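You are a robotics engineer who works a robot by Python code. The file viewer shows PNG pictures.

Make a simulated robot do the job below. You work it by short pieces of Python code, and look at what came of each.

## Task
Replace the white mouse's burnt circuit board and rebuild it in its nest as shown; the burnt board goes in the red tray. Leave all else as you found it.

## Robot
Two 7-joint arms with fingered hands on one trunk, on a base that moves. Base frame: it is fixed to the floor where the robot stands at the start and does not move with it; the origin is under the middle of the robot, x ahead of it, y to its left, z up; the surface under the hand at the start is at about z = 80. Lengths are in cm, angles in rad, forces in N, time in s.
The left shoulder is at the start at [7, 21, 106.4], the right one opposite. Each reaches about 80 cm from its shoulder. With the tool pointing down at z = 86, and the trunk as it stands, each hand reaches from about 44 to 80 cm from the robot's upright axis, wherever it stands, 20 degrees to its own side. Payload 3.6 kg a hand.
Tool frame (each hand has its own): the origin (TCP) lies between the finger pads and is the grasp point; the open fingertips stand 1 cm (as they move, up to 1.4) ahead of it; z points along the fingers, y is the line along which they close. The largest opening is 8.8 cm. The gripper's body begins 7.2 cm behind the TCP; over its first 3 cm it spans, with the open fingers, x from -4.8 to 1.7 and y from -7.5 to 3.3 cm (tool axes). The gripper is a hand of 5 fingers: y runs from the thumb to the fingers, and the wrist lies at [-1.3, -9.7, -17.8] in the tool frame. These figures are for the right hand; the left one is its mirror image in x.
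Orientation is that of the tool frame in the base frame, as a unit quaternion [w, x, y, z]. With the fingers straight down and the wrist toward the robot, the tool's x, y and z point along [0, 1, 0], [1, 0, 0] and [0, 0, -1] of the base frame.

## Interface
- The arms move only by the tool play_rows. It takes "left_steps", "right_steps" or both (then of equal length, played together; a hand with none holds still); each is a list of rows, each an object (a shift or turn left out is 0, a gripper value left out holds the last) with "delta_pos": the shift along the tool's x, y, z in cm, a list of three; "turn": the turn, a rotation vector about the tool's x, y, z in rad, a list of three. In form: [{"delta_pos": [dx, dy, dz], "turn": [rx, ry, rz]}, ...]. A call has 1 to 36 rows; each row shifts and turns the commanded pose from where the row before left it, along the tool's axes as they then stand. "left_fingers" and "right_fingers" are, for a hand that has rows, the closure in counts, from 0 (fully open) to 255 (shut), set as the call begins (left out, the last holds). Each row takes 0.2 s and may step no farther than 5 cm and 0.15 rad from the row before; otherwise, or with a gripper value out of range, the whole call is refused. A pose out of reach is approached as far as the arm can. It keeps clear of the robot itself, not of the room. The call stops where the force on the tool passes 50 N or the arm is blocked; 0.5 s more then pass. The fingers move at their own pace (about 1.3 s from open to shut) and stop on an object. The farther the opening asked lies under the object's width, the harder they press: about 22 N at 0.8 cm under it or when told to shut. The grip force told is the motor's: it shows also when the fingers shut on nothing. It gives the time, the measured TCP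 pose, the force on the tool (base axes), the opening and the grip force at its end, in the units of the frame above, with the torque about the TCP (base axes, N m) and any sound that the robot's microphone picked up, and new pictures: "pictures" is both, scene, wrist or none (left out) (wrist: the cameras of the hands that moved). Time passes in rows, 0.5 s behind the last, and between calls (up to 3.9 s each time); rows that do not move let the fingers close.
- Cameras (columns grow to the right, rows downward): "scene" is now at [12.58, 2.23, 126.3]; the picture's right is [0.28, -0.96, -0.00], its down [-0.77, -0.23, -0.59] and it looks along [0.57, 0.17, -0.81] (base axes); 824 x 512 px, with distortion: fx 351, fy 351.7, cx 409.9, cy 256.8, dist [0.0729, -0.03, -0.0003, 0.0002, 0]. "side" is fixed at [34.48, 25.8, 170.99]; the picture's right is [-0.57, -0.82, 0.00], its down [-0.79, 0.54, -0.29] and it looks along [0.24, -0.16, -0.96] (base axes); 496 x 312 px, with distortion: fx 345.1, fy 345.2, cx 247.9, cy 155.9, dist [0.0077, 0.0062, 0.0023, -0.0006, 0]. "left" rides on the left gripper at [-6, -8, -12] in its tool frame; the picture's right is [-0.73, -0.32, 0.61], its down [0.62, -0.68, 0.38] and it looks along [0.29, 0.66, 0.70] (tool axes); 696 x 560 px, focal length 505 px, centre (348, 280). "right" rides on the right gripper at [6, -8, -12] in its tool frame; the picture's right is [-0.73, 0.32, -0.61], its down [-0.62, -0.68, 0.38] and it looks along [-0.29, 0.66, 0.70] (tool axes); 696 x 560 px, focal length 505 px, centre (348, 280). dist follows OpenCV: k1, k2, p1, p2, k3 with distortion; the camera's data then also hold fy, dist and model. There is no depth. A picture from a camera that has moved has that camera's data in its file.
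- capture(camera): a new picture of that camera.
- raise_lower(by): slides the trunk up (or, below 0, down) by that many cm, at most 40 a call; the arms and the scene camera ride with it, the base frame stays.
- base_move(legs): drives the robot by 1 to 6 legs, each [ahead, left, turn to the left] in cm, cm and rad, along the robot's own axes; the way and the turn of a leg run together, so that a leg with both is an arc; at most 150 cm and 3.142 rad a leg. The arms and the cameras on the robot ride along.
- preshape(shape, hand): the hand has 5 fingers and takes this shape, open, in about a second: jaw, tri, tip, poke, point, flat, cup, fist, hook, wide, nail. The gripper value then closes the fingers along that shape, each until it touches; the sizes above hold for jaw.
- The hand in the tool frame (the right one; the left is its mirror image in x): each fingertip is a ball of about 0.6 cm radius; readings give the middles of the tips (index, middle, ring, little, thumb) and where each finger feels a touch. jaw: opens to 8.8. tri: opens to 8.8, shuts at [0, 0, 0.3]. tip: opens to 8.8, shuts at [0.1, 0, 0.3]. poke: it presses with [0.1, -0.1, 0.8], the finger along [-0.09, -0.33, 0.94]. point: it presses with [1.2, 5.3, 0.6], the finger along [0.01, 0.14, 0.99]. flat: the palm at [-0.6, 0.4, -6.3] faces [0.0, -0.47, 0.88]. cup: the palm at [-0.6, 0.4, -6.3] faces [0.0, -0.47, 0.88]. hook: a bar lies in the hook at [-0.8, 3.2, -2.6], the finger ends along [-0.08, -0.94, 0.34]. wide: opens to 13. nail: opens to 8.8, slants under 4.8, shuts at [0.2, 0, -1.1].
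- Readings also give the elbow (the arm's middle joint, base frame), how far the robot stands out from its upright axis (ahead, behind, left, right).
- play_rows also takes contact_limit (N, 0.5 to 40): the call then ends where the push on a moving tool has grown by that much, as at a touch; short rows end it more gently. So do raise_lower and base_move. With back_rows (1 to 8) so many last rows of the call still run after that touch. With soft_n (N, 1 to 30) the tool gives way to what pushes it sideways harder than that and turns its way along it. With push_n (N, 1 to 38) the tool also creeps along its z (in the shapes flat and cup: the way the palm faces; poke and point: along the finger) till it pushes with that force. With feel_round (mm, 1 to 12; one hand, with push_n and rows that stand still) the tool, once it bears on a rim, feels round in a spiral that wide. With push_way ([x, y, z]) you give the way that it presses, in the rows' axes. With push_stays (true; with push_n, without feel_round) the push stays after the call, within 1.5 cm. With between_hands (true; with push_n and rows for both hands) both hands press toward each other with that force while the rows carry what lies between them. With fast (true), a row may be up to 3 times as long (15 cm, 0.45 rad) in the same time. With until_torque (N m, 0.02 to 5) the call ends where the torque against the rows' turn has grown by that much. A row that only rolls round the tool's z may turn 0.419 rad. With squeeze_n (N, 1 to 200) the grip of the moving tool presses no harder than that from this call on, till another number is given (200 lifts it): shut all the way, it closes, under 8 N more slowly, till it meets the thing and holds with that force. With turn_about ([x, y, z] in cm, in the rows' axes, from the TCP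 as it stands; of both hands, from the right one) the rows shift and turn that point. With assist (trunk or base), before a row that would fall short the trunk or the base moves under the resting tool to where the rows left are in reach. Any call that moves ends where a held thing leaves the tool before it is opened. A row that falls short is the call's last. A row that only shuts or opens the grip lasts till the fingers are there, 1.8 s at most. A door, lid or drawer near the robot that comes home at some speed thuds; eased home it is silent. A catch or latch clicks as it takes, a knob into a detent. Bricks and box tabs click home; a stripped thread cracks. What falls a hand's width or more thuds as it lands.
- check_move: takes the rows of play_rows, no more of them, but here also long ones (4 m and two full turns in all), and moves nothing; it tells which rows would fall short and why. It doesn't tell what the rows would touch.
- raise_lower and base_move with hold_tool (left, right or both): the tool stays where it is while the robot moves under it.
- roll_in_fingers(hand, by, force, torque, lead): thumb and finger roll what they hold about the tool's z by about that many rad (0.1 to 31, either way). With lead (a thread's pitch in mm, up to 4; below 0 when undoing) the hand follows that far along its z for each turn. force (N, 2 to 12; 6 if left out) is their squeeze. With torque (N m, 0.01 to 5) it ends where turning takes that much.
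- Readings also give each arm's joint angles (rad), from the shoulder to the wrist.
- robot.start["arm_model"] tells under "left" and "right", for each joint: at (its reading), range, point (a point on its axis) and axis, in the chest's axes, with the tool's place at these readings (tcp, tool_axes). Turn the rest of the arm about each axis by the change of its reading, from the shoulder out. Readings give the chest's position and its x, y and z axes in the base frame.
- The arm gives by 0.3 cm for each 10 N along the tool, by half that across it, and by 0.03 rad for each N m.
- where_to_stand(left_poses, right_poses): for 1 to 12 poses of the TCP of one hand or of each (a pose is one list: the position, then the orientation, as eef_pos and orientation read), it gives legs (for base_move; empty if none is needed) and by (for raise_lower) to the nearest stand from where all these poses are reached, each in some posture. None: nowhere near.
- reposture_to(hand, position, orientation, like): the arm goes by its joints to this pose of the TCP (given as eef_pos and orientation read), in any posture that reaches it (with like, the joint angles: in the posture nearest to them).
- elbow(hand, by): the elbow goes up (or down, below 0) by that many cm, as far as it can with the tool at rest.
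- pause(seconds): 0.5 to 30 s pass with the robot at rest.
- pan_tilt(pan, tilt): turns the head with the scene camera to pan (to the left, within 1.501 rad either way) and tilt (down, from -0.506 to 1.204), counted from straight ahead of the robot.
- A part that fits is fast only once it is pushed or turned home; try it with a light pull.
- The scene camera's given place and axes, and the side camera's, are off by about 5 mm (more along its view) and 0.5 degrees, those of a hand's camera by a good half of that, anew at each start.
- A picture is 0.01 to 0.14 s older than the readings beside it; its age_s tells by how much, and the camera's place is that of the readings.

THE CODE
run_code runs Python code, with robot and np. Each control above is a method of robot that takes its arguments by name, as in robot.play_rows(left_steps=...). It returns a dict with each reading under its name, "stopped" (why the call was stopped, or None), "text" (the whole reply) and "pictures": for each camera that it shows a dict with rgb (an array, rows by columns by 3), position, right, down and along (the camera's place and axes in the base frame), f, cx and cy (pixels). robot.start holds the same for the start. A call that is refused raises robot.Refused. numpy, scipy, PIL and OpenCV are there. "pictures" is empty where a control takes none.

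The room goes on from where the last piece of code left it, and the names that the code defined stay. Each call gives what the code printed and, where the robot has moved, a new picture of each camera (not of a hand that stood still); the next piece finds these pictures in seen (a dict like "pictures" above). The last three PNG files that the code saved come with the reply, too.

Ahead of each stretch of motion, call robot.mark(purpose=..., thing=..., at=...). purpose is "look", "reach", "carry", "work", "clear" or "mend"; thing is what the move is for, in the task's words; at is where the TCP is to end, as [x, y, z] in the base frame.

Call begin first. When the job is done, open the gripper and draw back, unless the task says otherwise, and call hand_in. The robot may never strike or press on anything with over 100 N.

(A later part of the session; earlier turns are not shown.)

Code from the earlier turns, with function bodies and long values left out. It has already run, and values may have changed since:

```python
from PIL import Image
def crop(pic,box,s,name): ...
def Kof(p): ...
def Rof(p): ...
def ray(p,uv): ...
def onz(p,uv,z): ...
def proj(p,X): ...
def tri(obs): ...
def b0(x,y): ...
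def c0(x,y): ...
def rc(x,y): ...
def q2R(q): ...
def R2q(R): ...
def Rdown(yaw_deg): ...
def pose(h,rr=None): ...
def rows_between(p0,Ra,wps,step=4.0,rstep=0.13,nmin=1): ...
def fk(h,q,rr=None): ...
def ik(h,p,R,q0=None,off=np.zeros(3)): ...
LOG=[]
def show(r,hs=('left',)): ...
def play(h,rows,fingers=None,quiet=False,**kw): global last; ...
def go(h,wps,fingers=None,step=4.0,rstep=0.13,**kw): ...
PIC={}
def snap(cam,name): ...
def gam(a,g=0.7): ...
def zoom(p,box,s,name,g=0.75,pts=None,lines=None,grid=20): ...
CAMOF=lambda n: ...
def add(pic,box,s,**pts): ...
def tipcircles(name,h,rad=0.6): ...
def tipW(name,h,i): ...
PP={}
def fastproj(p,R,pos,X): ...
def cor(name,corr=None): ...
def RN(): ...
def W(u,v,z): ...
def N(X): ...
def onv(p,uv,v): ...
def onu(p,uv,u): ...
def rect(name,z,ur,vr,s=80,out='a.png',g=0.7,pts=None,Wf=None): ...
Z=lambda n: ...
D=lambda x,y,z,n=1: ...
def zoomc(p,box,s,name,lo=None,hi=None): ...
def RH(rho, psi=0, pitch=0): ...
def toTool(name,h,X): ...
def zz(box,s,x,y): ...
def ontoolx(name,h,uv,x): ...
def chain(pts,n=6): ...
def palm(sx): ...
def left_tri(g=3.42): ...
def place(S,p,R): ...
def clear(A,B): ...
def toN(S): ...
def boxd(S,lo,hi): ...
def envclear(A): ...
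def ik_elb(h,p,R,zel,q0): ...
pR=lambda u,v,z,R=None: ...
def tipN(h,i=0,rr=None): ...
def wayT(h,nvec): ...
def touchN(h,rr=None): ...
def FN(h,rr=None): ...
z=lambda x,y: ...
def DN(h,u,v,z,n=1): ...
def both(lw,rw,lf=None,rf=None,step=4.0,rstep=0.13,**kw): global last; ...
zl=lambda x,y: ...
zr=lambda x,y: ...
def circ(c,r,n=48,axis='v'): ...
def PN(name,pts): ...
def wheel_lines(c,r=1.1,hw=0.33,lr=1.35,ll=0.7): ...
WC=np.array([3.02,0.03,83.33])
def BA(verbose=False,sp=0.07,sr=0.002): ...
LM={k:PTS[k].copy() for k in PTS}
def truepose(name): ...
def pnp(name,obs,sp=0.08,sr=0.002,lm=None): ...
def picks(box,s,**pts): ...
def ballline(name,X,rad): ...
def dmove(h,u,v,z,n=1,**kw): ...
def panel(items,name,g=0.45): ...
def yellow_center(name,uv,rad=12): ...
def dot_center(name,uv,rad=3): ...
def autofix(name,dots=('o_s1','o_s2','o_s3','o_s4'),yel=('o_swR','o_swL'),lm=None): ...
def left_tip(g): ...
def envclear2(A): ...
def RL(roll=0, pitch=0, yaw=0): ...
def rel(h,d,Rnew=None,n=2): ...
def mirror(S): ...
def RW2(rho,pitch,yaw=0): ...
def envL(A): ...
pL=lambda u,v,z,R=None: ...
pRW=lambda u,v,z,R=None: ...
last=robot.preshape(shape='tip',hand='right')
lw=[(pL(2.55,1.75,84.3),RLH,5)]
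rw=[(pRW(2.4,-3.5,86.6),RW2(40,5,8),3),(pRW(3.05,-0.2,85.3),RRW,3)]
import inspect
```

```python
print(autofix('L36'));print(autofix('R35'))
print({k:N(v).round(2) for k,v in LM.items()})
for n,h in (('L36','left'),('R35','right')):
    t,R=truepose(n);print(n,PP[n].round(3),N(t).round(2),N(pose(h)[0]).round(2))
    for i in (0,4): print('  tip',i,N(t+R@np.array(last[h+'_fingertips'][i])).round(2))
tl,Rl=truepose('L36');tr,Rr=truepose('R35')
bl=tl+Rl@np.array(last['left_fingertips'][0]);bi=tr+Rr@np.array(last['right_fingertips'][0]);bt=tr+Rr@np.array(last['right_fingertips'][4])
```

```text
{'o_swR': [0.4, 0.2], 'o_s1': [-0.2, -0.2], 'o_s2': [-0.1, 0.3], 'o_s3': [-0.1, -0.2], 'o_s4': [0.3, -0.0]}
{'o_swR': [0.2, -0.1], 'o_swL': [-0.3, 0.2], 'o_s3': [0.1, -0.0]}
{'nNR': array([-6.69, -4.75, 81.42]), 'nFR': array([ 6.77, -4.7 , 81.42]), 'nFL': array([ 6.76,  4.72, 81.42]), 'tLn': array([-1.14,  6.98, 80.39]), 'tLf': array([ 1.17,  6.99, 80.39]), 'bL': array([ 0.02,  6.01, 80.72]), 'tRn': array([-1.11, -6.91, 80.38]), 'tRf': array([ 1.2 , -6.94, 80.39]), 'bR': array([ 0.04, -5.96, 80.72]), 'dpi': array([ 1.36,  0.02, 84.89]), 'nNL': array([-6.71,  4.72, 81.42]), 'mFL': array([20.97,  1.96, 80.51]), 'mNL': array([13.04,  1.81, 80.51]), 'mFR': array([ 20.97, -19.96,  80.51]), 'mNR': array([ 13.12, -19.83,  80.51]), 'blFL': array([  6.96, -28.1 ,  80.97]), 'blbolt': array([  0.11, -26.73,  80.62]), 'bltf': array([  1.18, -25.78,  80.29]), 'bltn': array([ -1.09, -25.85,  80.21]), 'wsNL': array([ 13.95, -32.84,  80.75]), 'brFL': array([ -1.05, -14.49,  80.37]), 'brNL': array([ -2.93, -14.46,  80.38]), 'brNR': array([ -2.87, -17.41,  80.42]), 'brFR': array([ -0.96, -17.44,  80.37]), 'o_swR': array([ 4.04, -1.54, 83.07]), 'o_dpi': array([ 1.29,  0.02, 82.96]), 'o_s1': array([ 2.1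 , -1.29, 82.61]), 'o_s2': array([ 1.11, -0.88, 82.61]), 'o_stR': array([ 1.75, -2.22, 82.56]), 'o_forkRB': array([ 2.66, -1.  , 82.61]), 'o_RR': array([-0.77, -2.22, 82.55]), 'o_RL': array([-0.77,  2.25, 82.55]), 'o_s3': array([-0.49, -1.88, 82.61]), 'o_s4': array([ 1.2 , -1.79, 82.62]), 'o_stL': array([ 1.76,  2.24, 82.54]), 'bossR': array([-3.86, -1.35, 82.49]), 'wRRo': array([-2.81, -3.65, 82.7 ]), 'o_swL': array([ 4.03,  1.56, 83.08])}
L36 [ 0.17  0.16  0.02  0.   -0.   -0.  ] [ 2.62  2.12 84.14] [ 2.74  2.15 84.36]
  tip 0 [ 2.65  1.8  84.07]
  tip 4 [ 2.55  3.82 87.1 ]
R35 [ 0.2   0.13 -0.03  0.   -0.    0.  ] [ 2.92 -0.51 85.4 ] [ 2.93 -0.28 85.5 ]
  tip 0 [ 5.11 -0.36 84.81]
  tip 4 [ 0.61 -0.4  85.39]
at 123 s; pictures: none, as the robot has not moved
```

```python
for n,box,f in (('L36',(330,240,530,440),'a.png'),('R35',(210,290,410,490),'b.png')):
    zoom(PIC[n],box,5,f,lines=[ballline(n,bl,0.6),ballline(n,bi,0.6),ballline(n,bt,0.6)]+[PN(n,l) for l in wheel_lines(WC,1.08,0.32)[:2]])
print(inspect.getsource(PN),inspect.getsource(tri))
```

```text
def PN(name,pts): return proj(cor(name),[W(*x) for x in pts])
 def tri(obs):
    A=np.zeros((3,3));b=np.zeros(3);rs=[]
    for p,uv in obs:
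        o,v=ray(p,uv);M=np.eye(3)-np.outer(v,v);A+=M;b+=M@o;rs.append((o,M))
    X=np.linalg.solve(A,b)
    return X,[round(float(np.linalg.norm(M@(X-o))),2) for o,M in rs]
at 123 s; pictures: a.png, b.png
```

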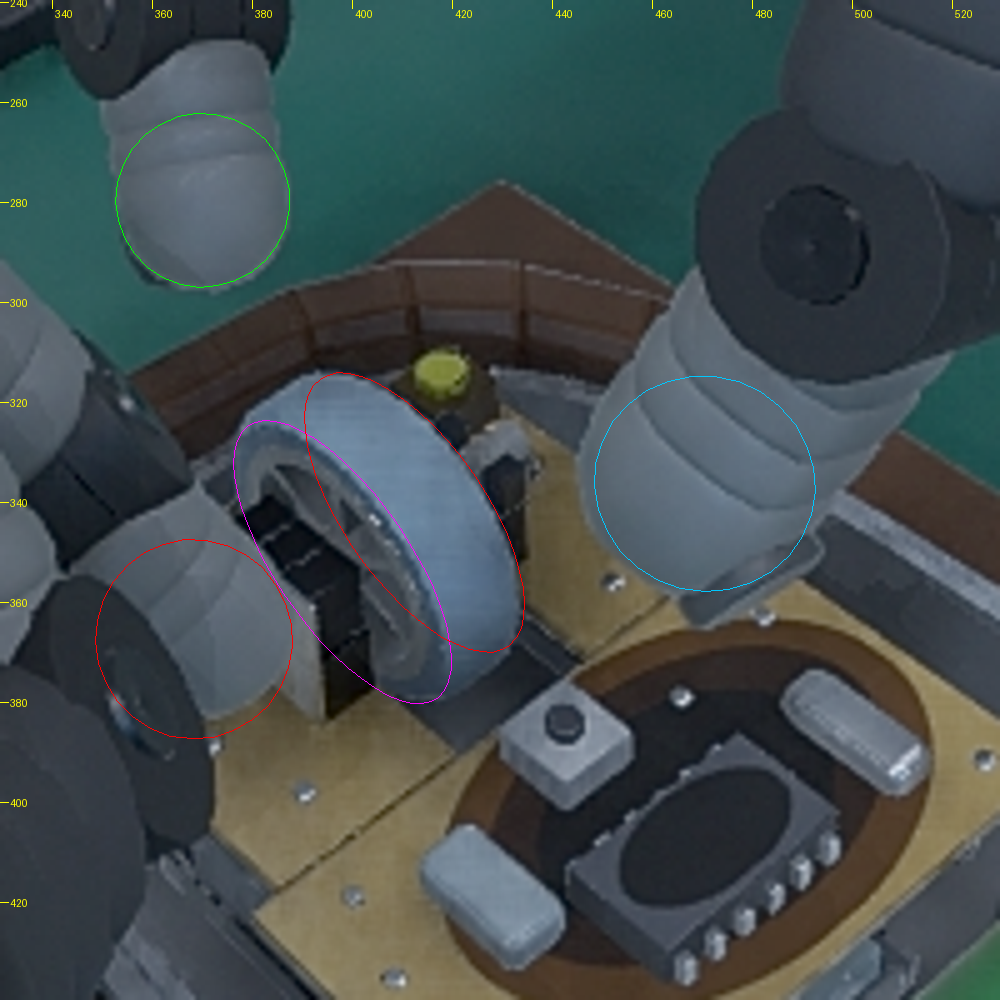

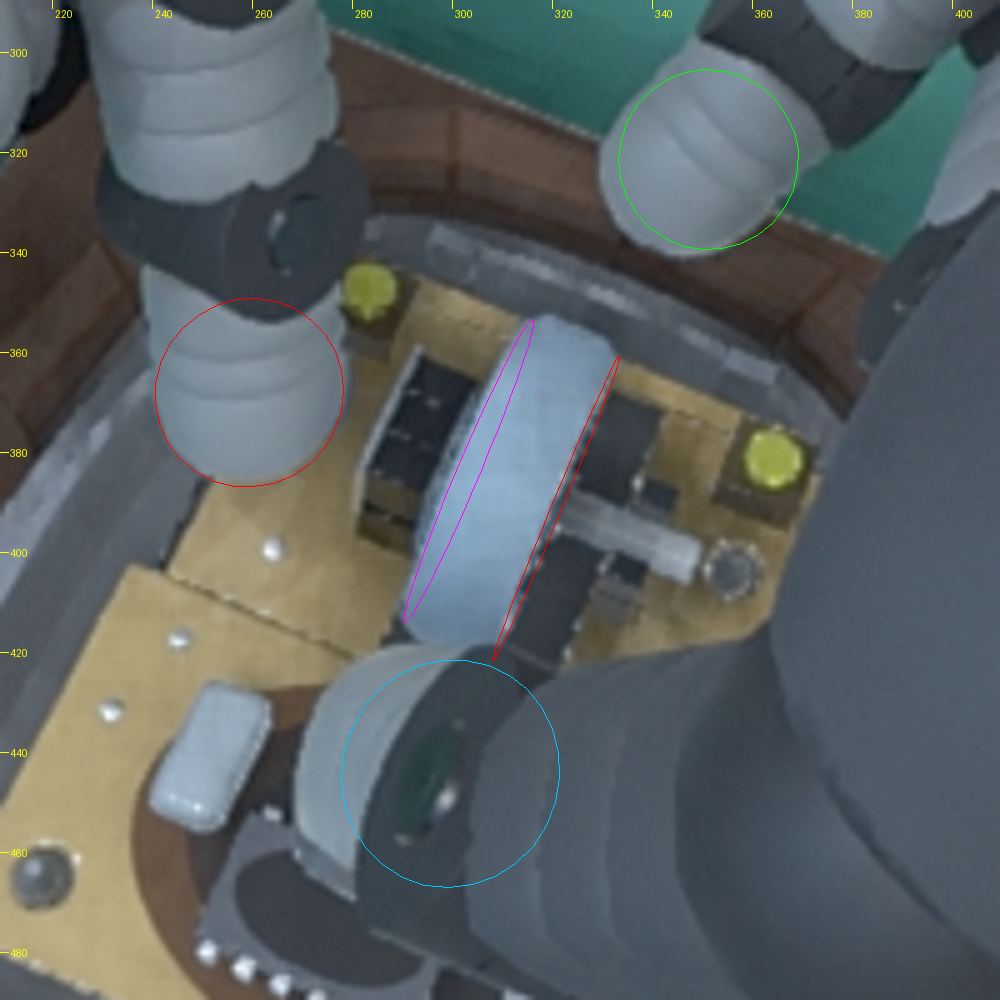

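```python
robot.mark(purpose="work",thing="hold the burnt board down",at=[float(x) for x in pL(2.6,1.6,83.2)])
rows=DN('left',-0.05,-0.2,-0.7,2)+Z(4)
play('left',rows,push_n=12,push_way=wayT('left',[0,0,-1]),push_stays=True)
print(FN('left').round(1),touchN('left'),tipN('left').round(2))
snap('left','L37');snap('right','R36')
print(autofix('L37'));print(autofix('R36'))
tl,Rl=truepose('L37');bl=tl+Rl@np.array(last['left_fingertips'][0]);print(N(bl))
for n,box,f in (('L37',(330,240,530,440),'a.png'),('R36',(210,290,410,490),'b.png')):
    zoom(PIC[n],box,5,f,lines=[ballline(n,bl,0.6)]+[PN(n,l) for l in wheel_lines(WC,1.08,0.32)[:2]])
```

```text
left pos [47.46, 9.12, 83.29] yaw -29.9 z [-0.187, -0.56, -0.807] F [0.9, 0.3, 11.3] T [-0.03, 0.01, -0.01] gap 0.0 grip 0.1 poke
   tips [[-0.23, 0.02, 0.15], [0.66, -0.26, -3.82], [2.13, -0.52, -4.71], [3.07, -0.68, -5.24], [-0.46, -0.21, -3.38]] q [1.414, 1.042, -1.742, 1.974, 1.721, -0.37, 0.351]
   t 124.8 stopped None | left_mean force: [1.81, 0.5, 14.48] | left_still pressing with: 12 | left_touch: [[0.2, 0.11, 0.86], -, -, -, -] | right_mean force: [0.15, -0.12, -0.03] | left joints allow a turn about the tool's z of: [0.0, 0.0]
[ 1.7  0.8 14.5] [(0, [2.72, 1.51, 82.5], [0.18, -0.12, -0.81])] [ 2.55  1.64 83.3 ]
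{'o_swR': [0.2, 0.1], 'o_s1': [-0.1, -0.2], 'o_s2': [-0.3, 0.2], 'o_s3': [0.1, -0.0], 'o_s4': [0.2, 0.0]}
{'o_swR': [0.3, 0.2], 'o_s3': [-0.2, -0.1]}
[ 2.61  1.59 83.13]
at 125 s; pictures: scene, left, side, a.png, b.png
```

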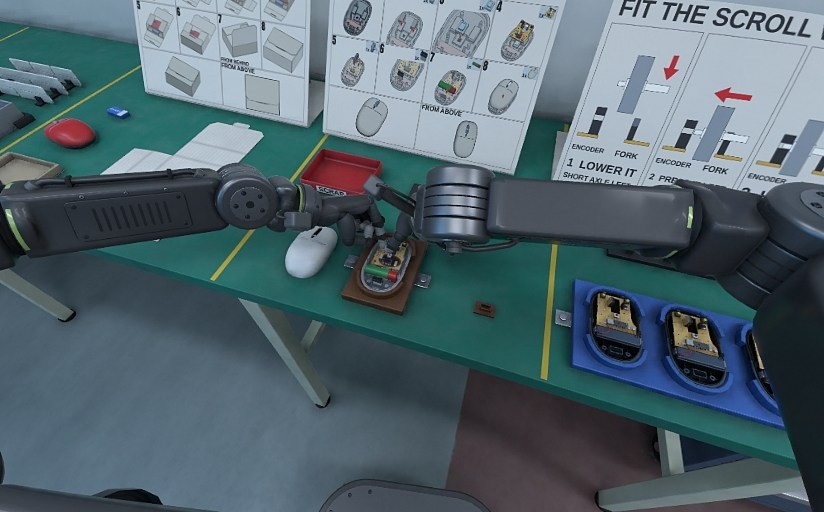

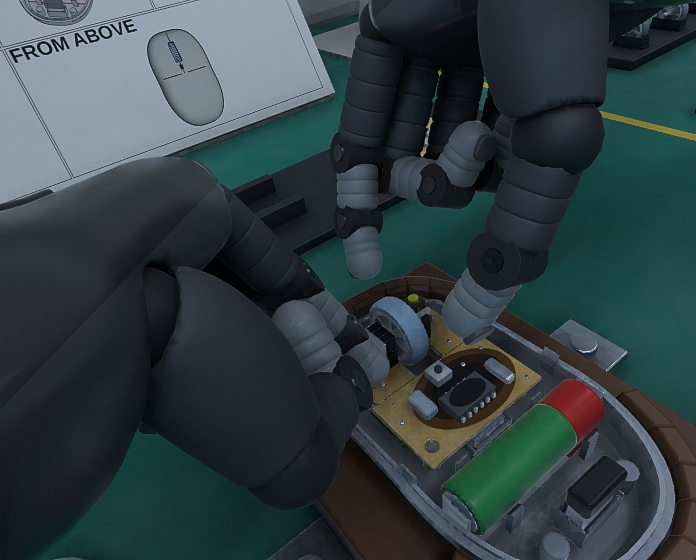

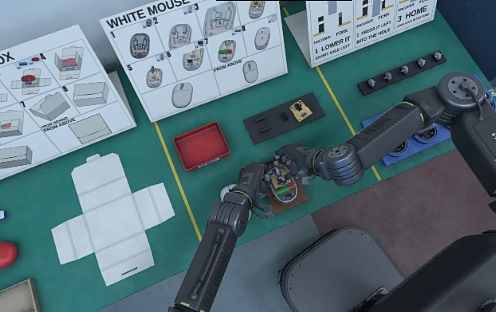

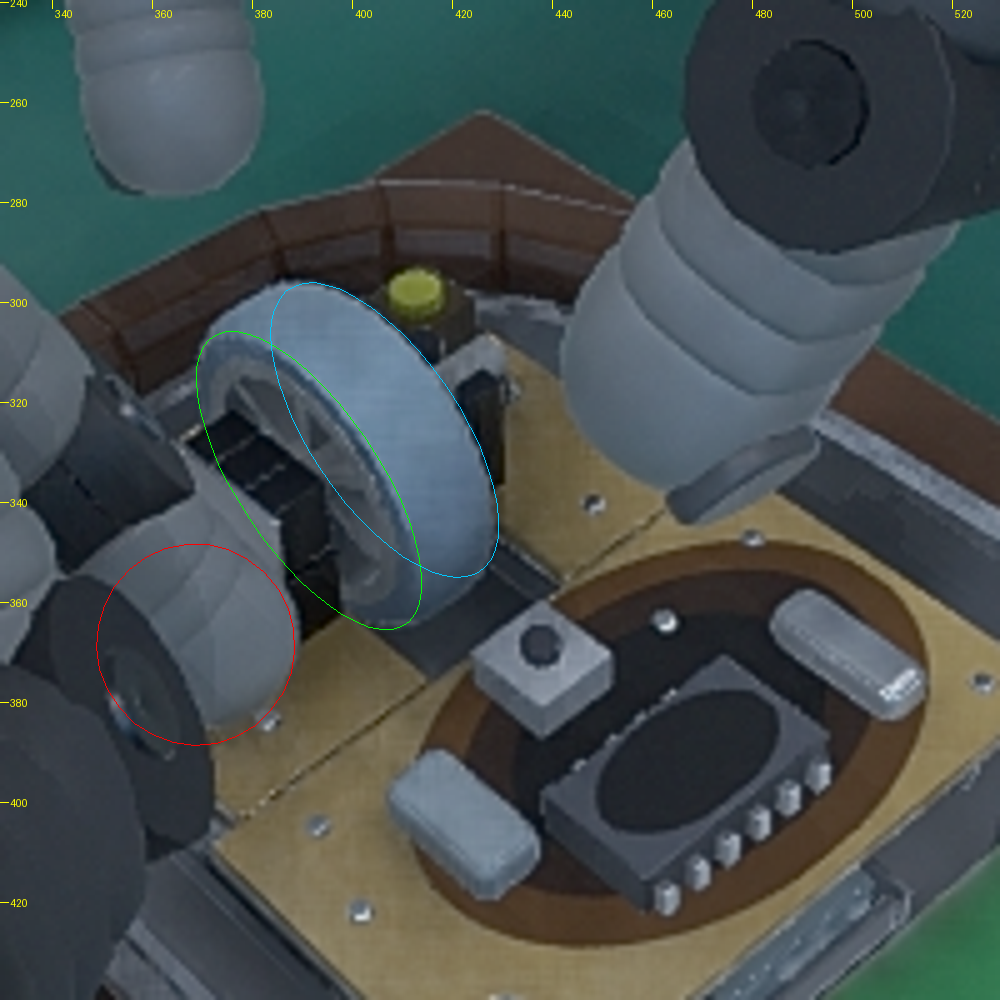

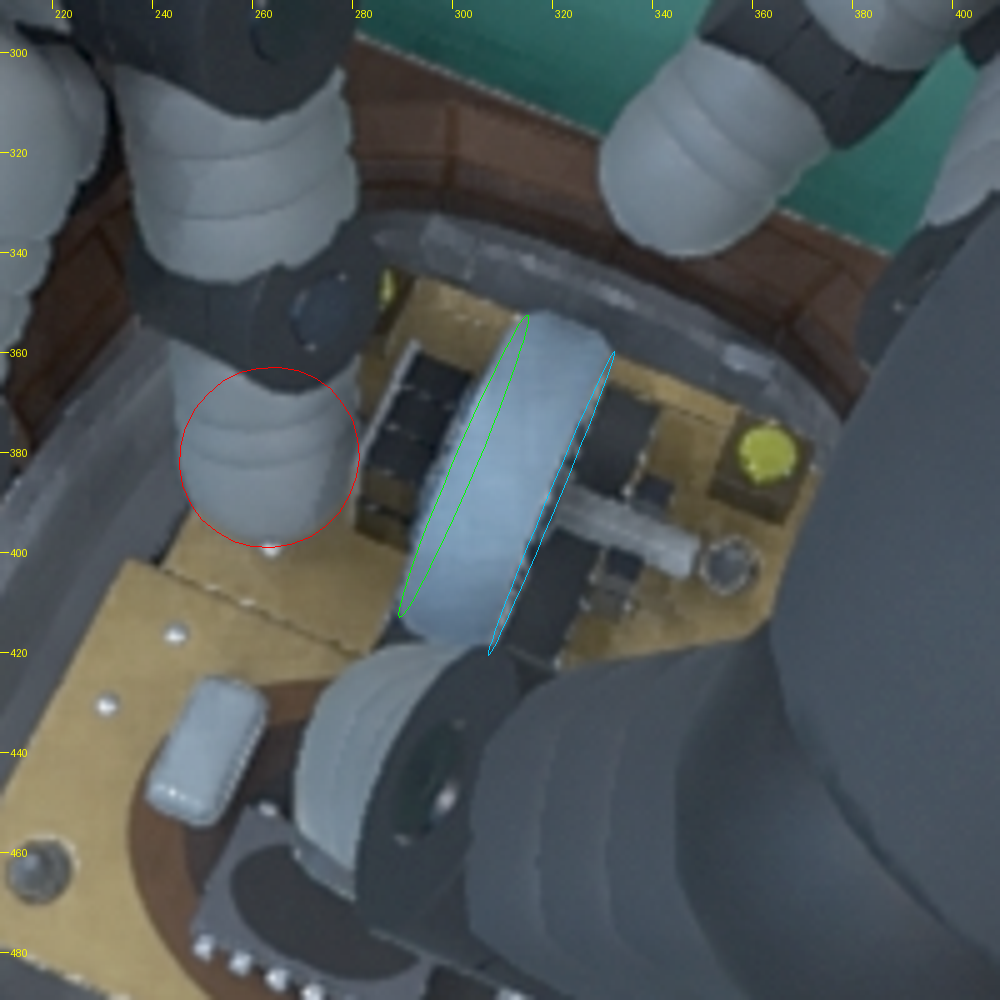

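```python
robot.mark(purpose="reach",thing="scroll wheel",at=[float(x) for x in pRW(3.05,0.2,83.66)])
rows=DN('right',0.17,0.48,-0.7,2)+DN('right',0,0,-0.72,2)
play('right',rows,fingers=175,contact_limit=6)
print(FN('right').round(1),touchN('right'),tipN('right',0).round(2),tipN('right',4).round(2))
def look2(ln,rn,lbox=(330,240,530,440),rbox=(210,290,410,490),s=5,fix=True):
    global bl,bi,bt
    snap('left',ln);snap('right',rn)
    if fix: print(autofix(ln),autofix(rn))
    tl,Rl=truepose(ln);tr,Rr=truepose(rn)
    bl=tl+Rl@np.array(last['left_fingertips'][0]);bi=tr+Rr@np.array(last['right_fingertips'][0]);bt=tr+Rr@np.array(last['right_fingertips'][4])
    print('true',N(bl).round(2),N(bi).round(2),N(bt).round(2),PP.get(rn,np.zeros(6))[:3].round(2))
    for n,box,f in ((ln,lbox,'a.png'),(rn,rbox,'b.png')):
        zoom(PIC[n],box,s,f,lines=[ballline(n,bl,0.6),ballline(n,bi,0.6),ballline(n,bt,0.6)]+[PN(n,l) for l in wheel_lines(WC,1.08,0.32)[:2]])
look2('L38','R37',rbox=(220,260,420,460))
```

```text
right pos [47.61, 7.1, 84.14] yaw -10.9 z [-0.033, 0.486, -0.873] F [0.1, -0.1, -0.3] T [-0.03, -0.02, -0.01] gap 2.98 grip 0.2 tip
   tips [[0.02, 2.06, 0.34], [-0.78, -0.24, -3.88], [-2.1, -0.58, -4.54], [-3.08, -0.73, -5.16], [-0.06, -2.02, 0.23]] q [1.501, 0.38, -1.688, 1.979, -2.337, 1.23, -0.995]
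   t 126.3 stopped None | left_still pressing with: 12 | left_touch: [[0.07, -0.59, 0.56], -, -, -, -] | right joints allow a turn about the tool's z of: [2.269, -2.967]
[ 0.1 -0.1 -0.3] [] [ 5.14  0.13 83.56] [ 1.11  0.   84.2 ]
{'o_swR': [0.8, -0.1], 'o_s1': [-1.9, 1.0], 'o_s2': [0.0, 0.6], 'o_s3': [-0.0, -0.5], 'o_s4': [0.1, -0.5]} {'o_swR': [2.9, 1.0], 'o_s3': [-0.4, -0.4]}
true [ 2.07  1.74 83.16] [ 5.19 -0.03 83.51] [ 1.16 -0.15 84.15] [0.14 0.11 0.1 ]
at 126 s; pictures: scene, right, side, a.png, b.png
```

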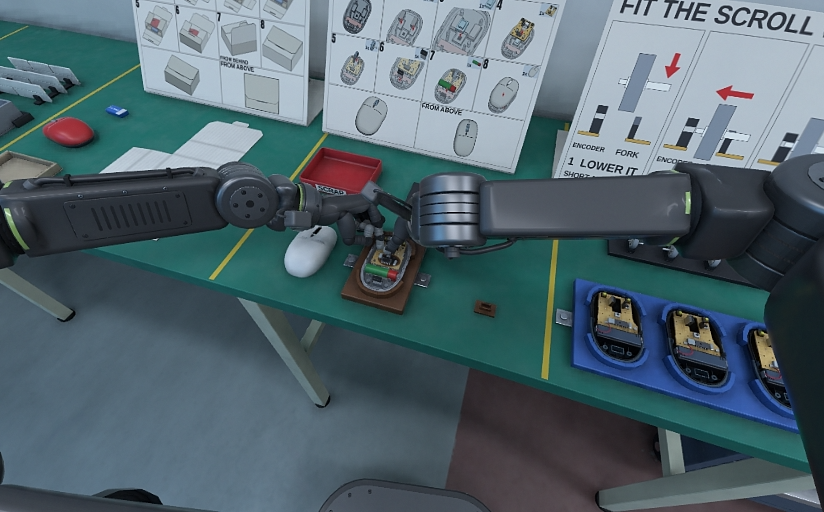

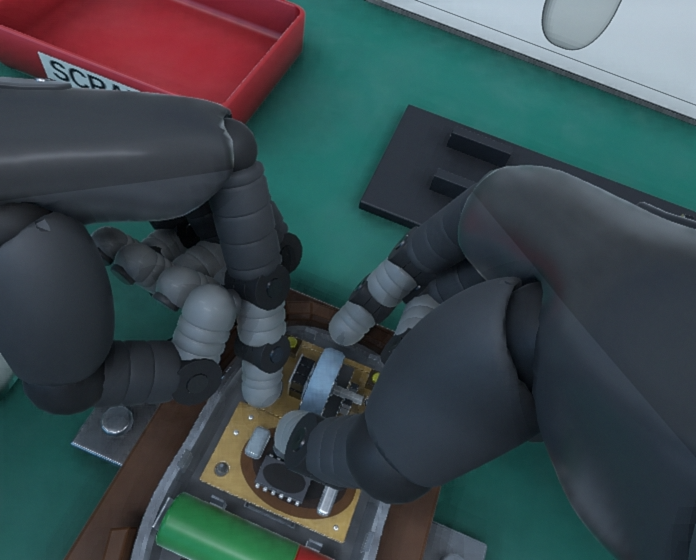

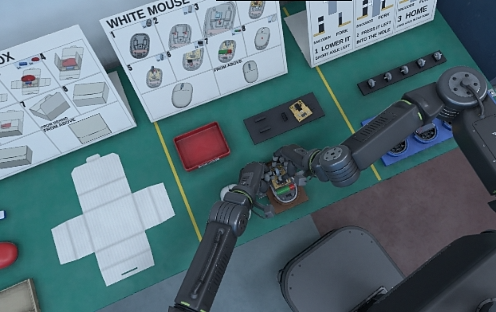

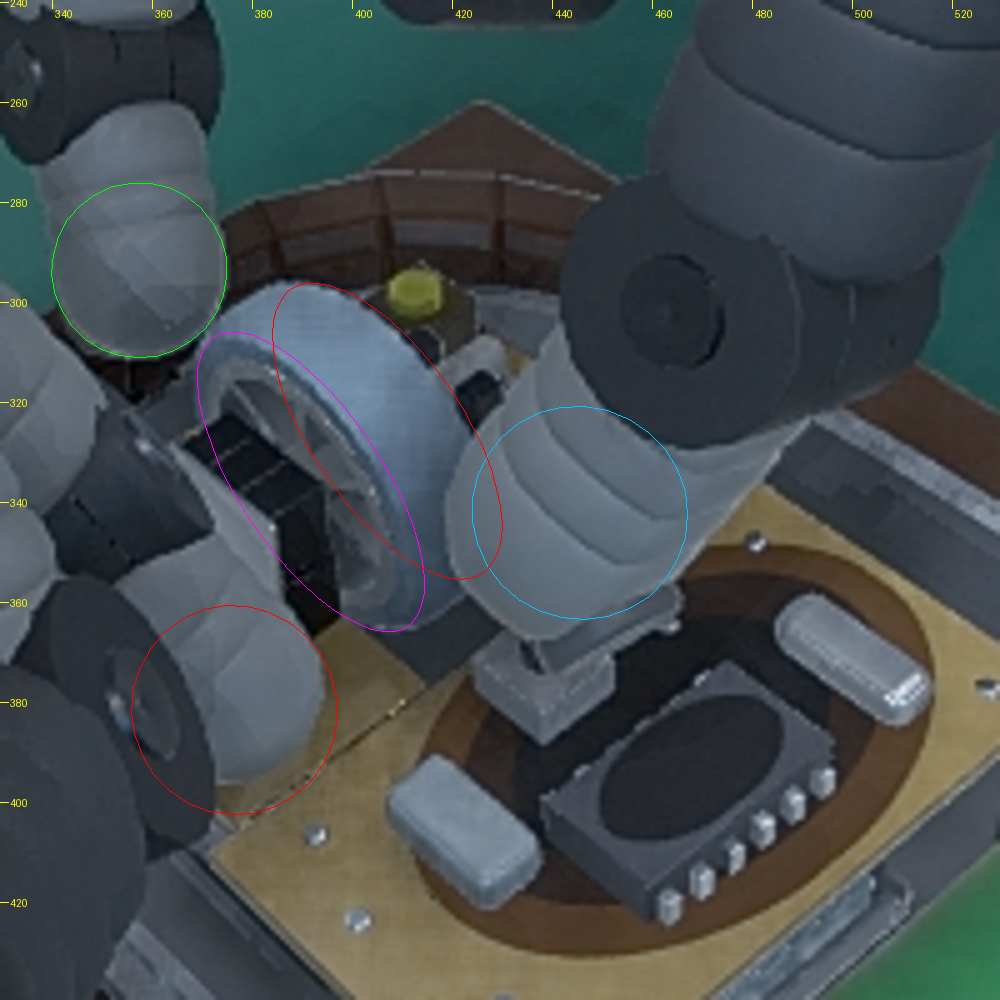

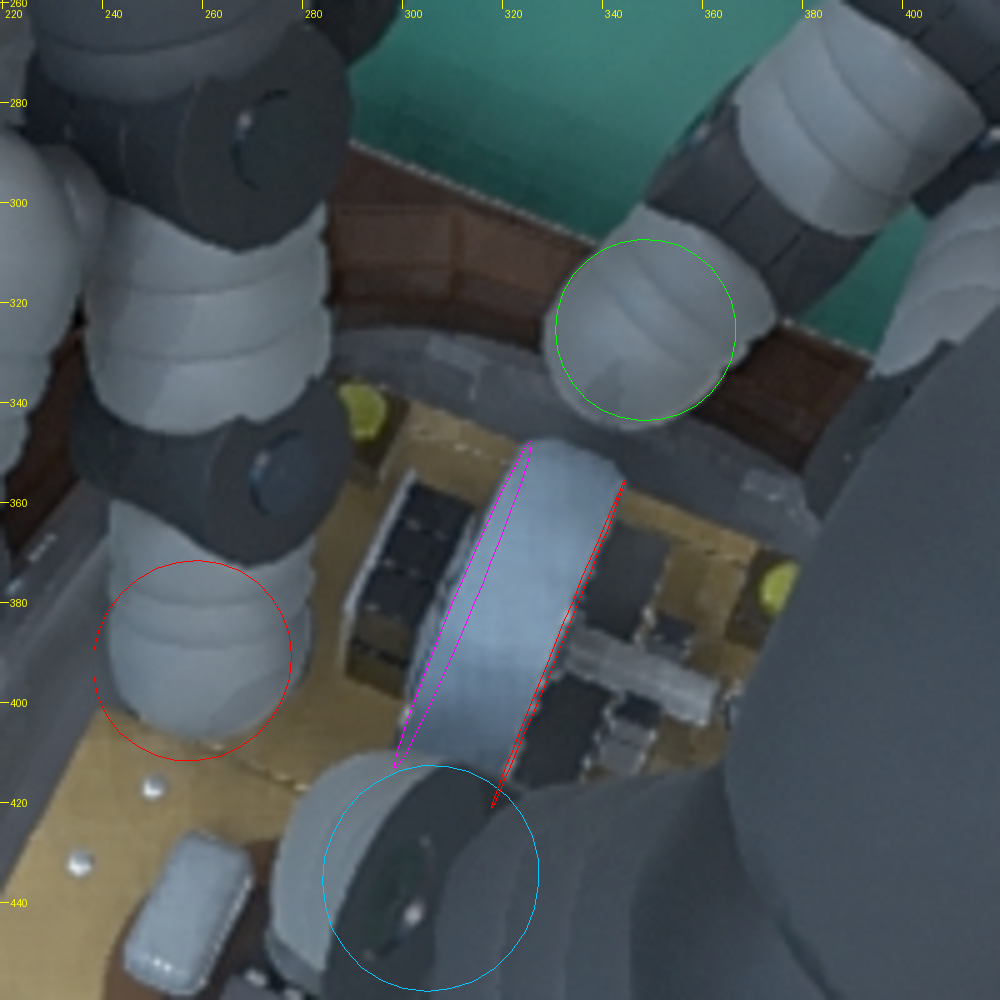

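```python
print(last['left_fingertips'][0],FN('left').round(1),N(pose('left')[0]).round(2))
robot.mark(purpose="reach",thing="scroll wheel",at=[float(x) for x in pRW(3.05,0.2,83.66)])
rows=DN('right',-0.08,0.13,-0.14,1)+Z(2)
play('right',rows,fingers=255,squeeze_n=20)
print(FN('right').round(1),touchN('right'),tipN('right',0).round(2),tipN('right',4).round(2))
print(last['left_fingertips'][0],FN('left').round(1),N(pose('left')[0]).round(2))
look2('L39','R38',rbox=(220,260,420,460))
```

```text
[-0.35, -0.59, 0.02] [2.3 0.7 8.5] [ 2.78  1.85 83.15]
right pos [47.5, 7.35, 83.94] yaw -10.9 z [-0.032, 0.485, -0.874] F [1.0, -0.5, 0.3] T [0.03, -0.01, 0.03] gap 2.0 grip 10.1 tip
   tips [[0.04, 1.45, 0.36], [-0.77, -0.27, -4.28], [-2.06, -0.61, -4.92], [-3.0, -0.66, -5.41], [0.11, -1.37, 0.19]] q [1.532, 0.37, -1.726, 1.976, -2.33, 1.208, -0.967]
   t 127.5 stopped None | left_mean force: [1.78, -1.34, 12.17] | left_still pressing with: 12 | left_touch: [[-0.01, -0.91, 0.4], -, -, -, -] | right_mean force: [0.59, -0.17, 0.41] | right_touch: [[-0.02, 1.21, 0.39], -, -, -, [-0.01, -1.0, 0.31]] | right joints allow a turn about the tool's z of: [2.269, -2.967]
[ 0.6 -0.1  0.4] [(0, [4.14, 0.34, 83.42], [-0.25, -0.04, -0.02]), (4, [1.96, 0.31, 83.8], [0.34, -0.05, -0.21])] [ 4.39  0.38 83.44] [ 1.62  0.36 84.02]
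[-0.38, -0.85, -0.2] [ 2.  -1.  12.2] [ 2.8   1.83 83.03]
{'o_swR': [0.3, -0.3], 'o_s2': [-0.0, 0.1], 'o_s3': [-0.2, -0.3], 'o_s4': [-0.0, 0.6]} {'o_swL': [0.0, 0.0], 'o_s3': [0.0, 0.0]}
true [ 1.84  1.86 83.16] [ 4.5   0.13 83.48] [ 1.73  0.12 84.06] [ 0.24  0.16 -0.03]
at 128 s; pictures: scene, right, side, a.png, b.png
```

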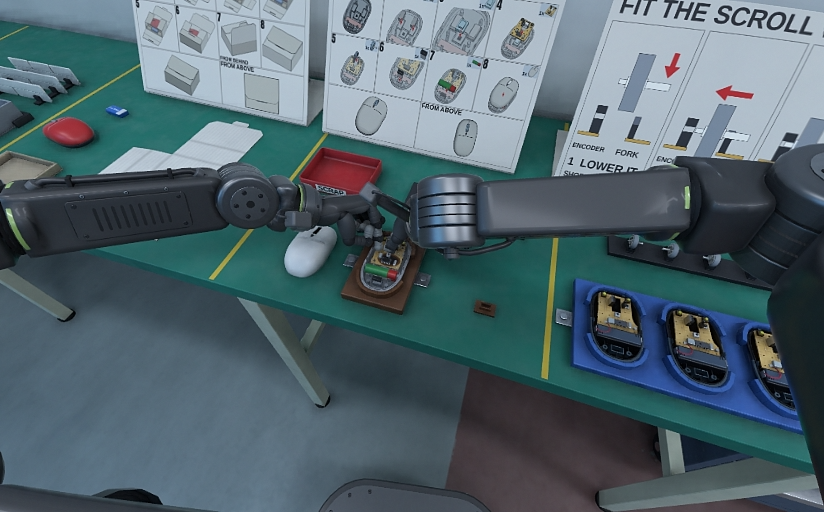

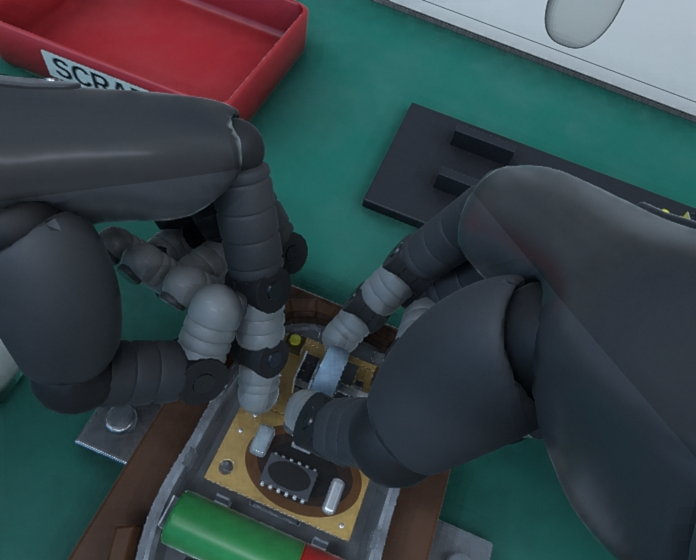

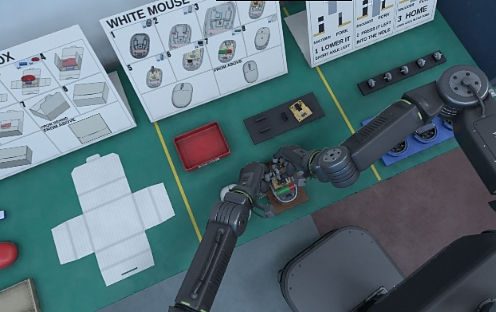

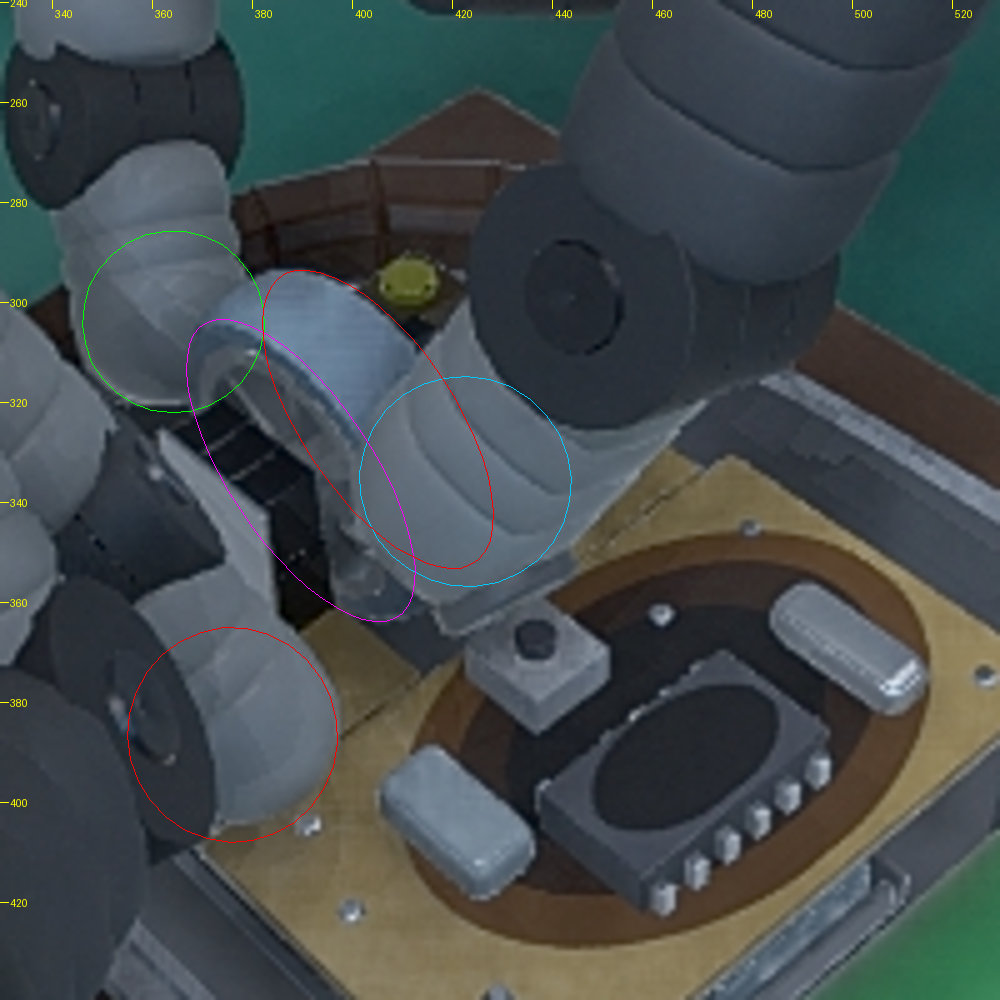

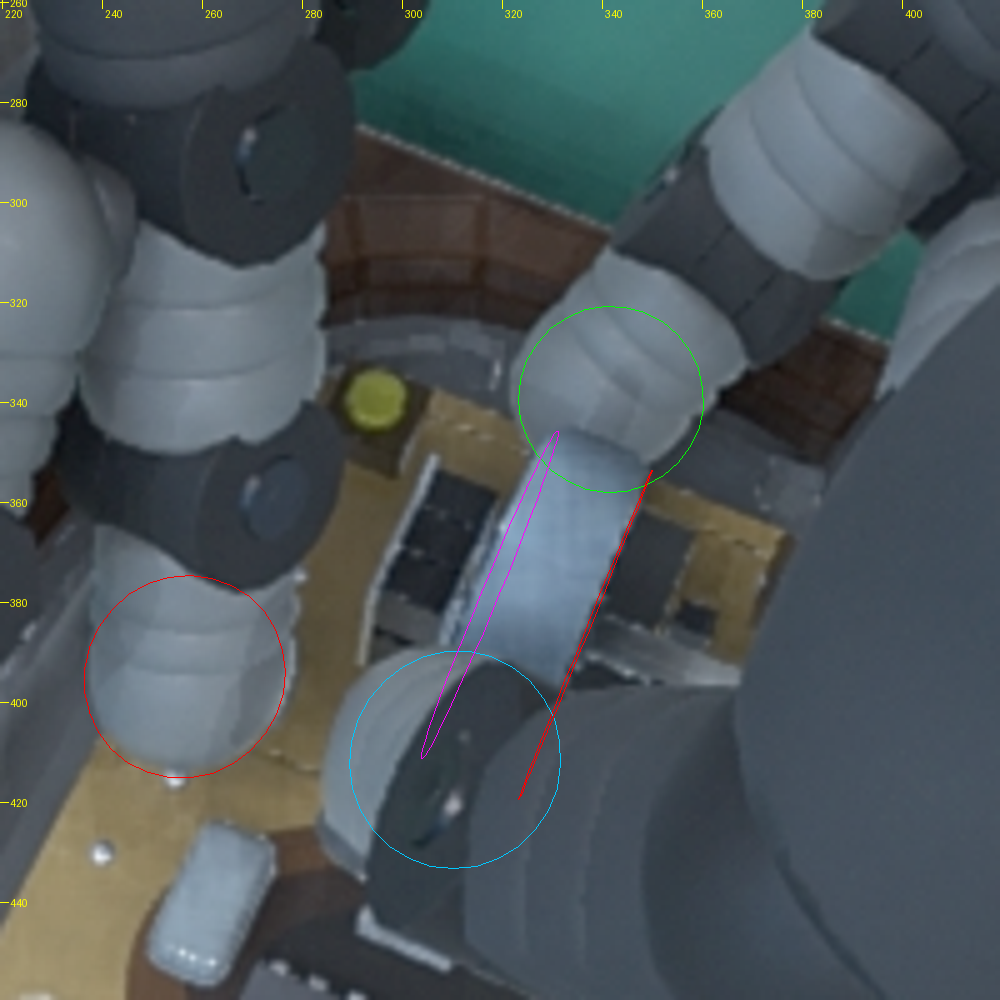

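```python
P0=pose('right')[0].copy()
robot.mark(purpose="work",thing="pull the scroll wheel out of the encoder",at=[float(x) for x in P0+RN()@np.array([0,-0.45,0])])
rows=DN('right',0,-0.9,0,4)+Z(2)
play('right',rows)
print(FN('right').round(1),touchN('right'),tipN('right',0).round(2),tipN('right',4).round(2),(RN().T@(pose('right')[0]-P0)).round(2))
print(last['left_fingertips'][0],FN('left').round(1),N(pose('left')[0]).round(2))
look2('L40','R39',rbox=(220,260,420,460))
```

```text
right pos [47.34, 6.33, 84.27] yaw -11.0 z [-0.03, 0.486, -0.873] F [-1.2, -2.7, 4.5] T [-0.01, -0.01, 0.02] gap 1.38 grip 6.5 tip
   tips [[0.23, 0.42, 0.01], [-0.78, -0.3, -4.51], [-2.14, -0.49, -5.07], [-2.95, -0.51, -5.62], [0.03, -0.79, 0.09]] q [1.536, 0.403, -1.726, 2.004, -2.328, 1.204, -0.974]
   t 129.3 stopped None | left_mean force: [0.86, -0.21, 11.94] | left_still pressing with: 12 | left_touch: [[0.18, -0.83, 0.42], -, -, -, -] | right_mean force: [0.7, -0.74, 7.18] | right_touch: [[-0.05, 0.33, 0.71], -, -, -, -] | right joints allow a turn about the tool's z of: [2.443, -2.967]
[ 0.8 -0.6  7.2] [(0, [3.26, -0.57, 83.58], [-0.19, 0.08, -0.73])] [ 3.46 -0.65 84.31] [ 2.24 -0.79 84.31] [ 0.04 -1.03  0.33]
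[-0.46, -0.87, -0.11] [ 0.9 -0.  11.9] [ 2.76  1.85 83.05]
Traceback (most recent call last):
  File "code71", line 8, in look2
    if fix: print(autofix(ln),autofix(rn))
                  ~~~~~~~^^^^
  File "code53", line 27, in autofix
    return pnp(name,obs,lm=lm)
  File "code47", line 18, in pnp
    s=least_squares(f,np.zeros(6),loss='soft_l1');PP[name]=s.x
  File "code47", line 17, in f
    return np.r_[np.concatenate([(fastproj(p,Rc,pos,lm[k])-uv)/0.4 for k,uv in obs.items()]),e[:3]/sp,e[3:]/sr]
                 ~~~~~~~~~~~~~~^^^^^^^^^^^^^^^^^^^^^^^^^^^^^^^^^^^^^^^^^^^^^^^^^^^^^^^^^^^^^
ValueError: need at least one array to concatenate
at 129 s; pictures: scene, right, side
```

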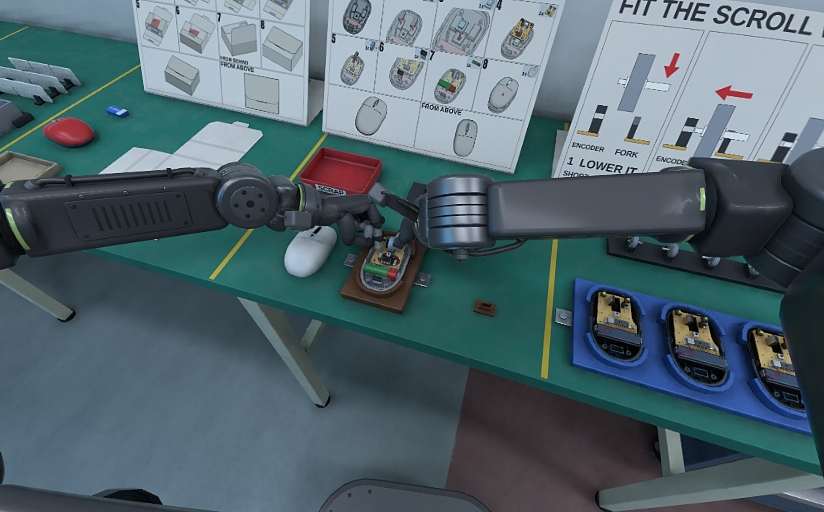

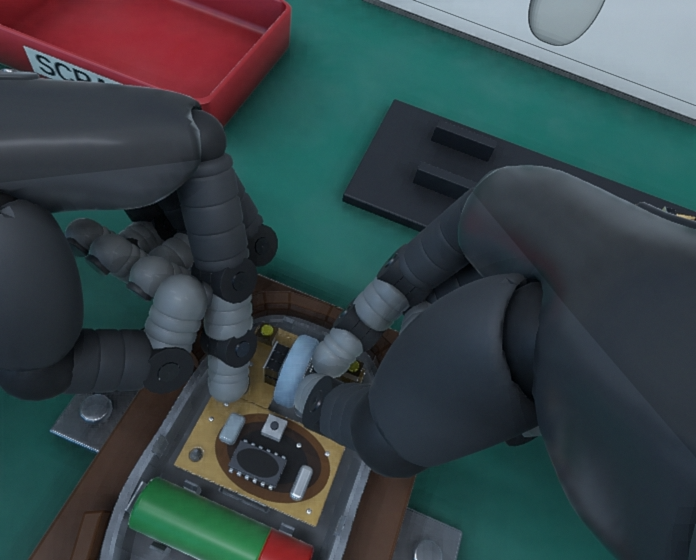

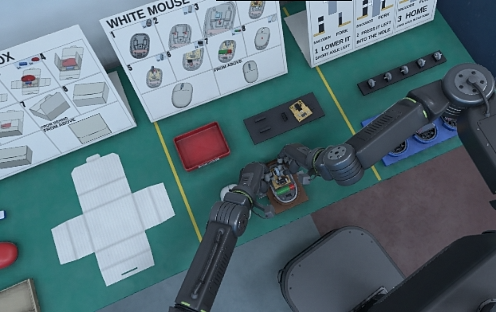

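```python
print(autofix('L40'))
PP['R39']=PP['R37'].copy()
zoom(PIC['L40'],(330,240,530,440),5,'a.png',lines=[PN('L40',l) for l in wheel_lines(WC,1.08,0.32)[:2]])
zoom(PIC['R39'],(180,290,380,490),5,'b.png')
import re
for r in LOG[-45:]:
    s=r['text'];print(r['t'],'L',FN('left',r).round(1),r['left_finger_gap'],r['left_gripper_force'],touchN('left',r),[l for l in s.split('\n') if 'sound' in l or 'heard' in l])
```

```text
Traceback (most recent call last):
  File "code74", line 1, in <module>
    print(autofix('L40'))
          ~~~~~~~^^^^^^^
  File "code53", line 27, in autofix
    return pnp(name,obs,lm=lm)
  File "code47", line 18, in pnp
    s=least_squares(f,np.zeros(6),loss='soft_l1');PP[name]=s.x
  File "code47", line 17, in f
    return np.r_[np.concatenate([(fastproj(p,Rc,pos,lm[k])-uv)/0.4 for k,uv in obs.items()]),e[:3]/sp,e[3:]/sr]
                 ~~~~~~~~~~~~~~^^^^^^^^^^^^^^^^^^^^^^^^^^^^^^^^^^^^^^^^^^^^^^^^^^^^^^^^^^^^^
ValueError: need at least one array to concatenate
at 129 s; pictures: none, as the robot has not moved
```

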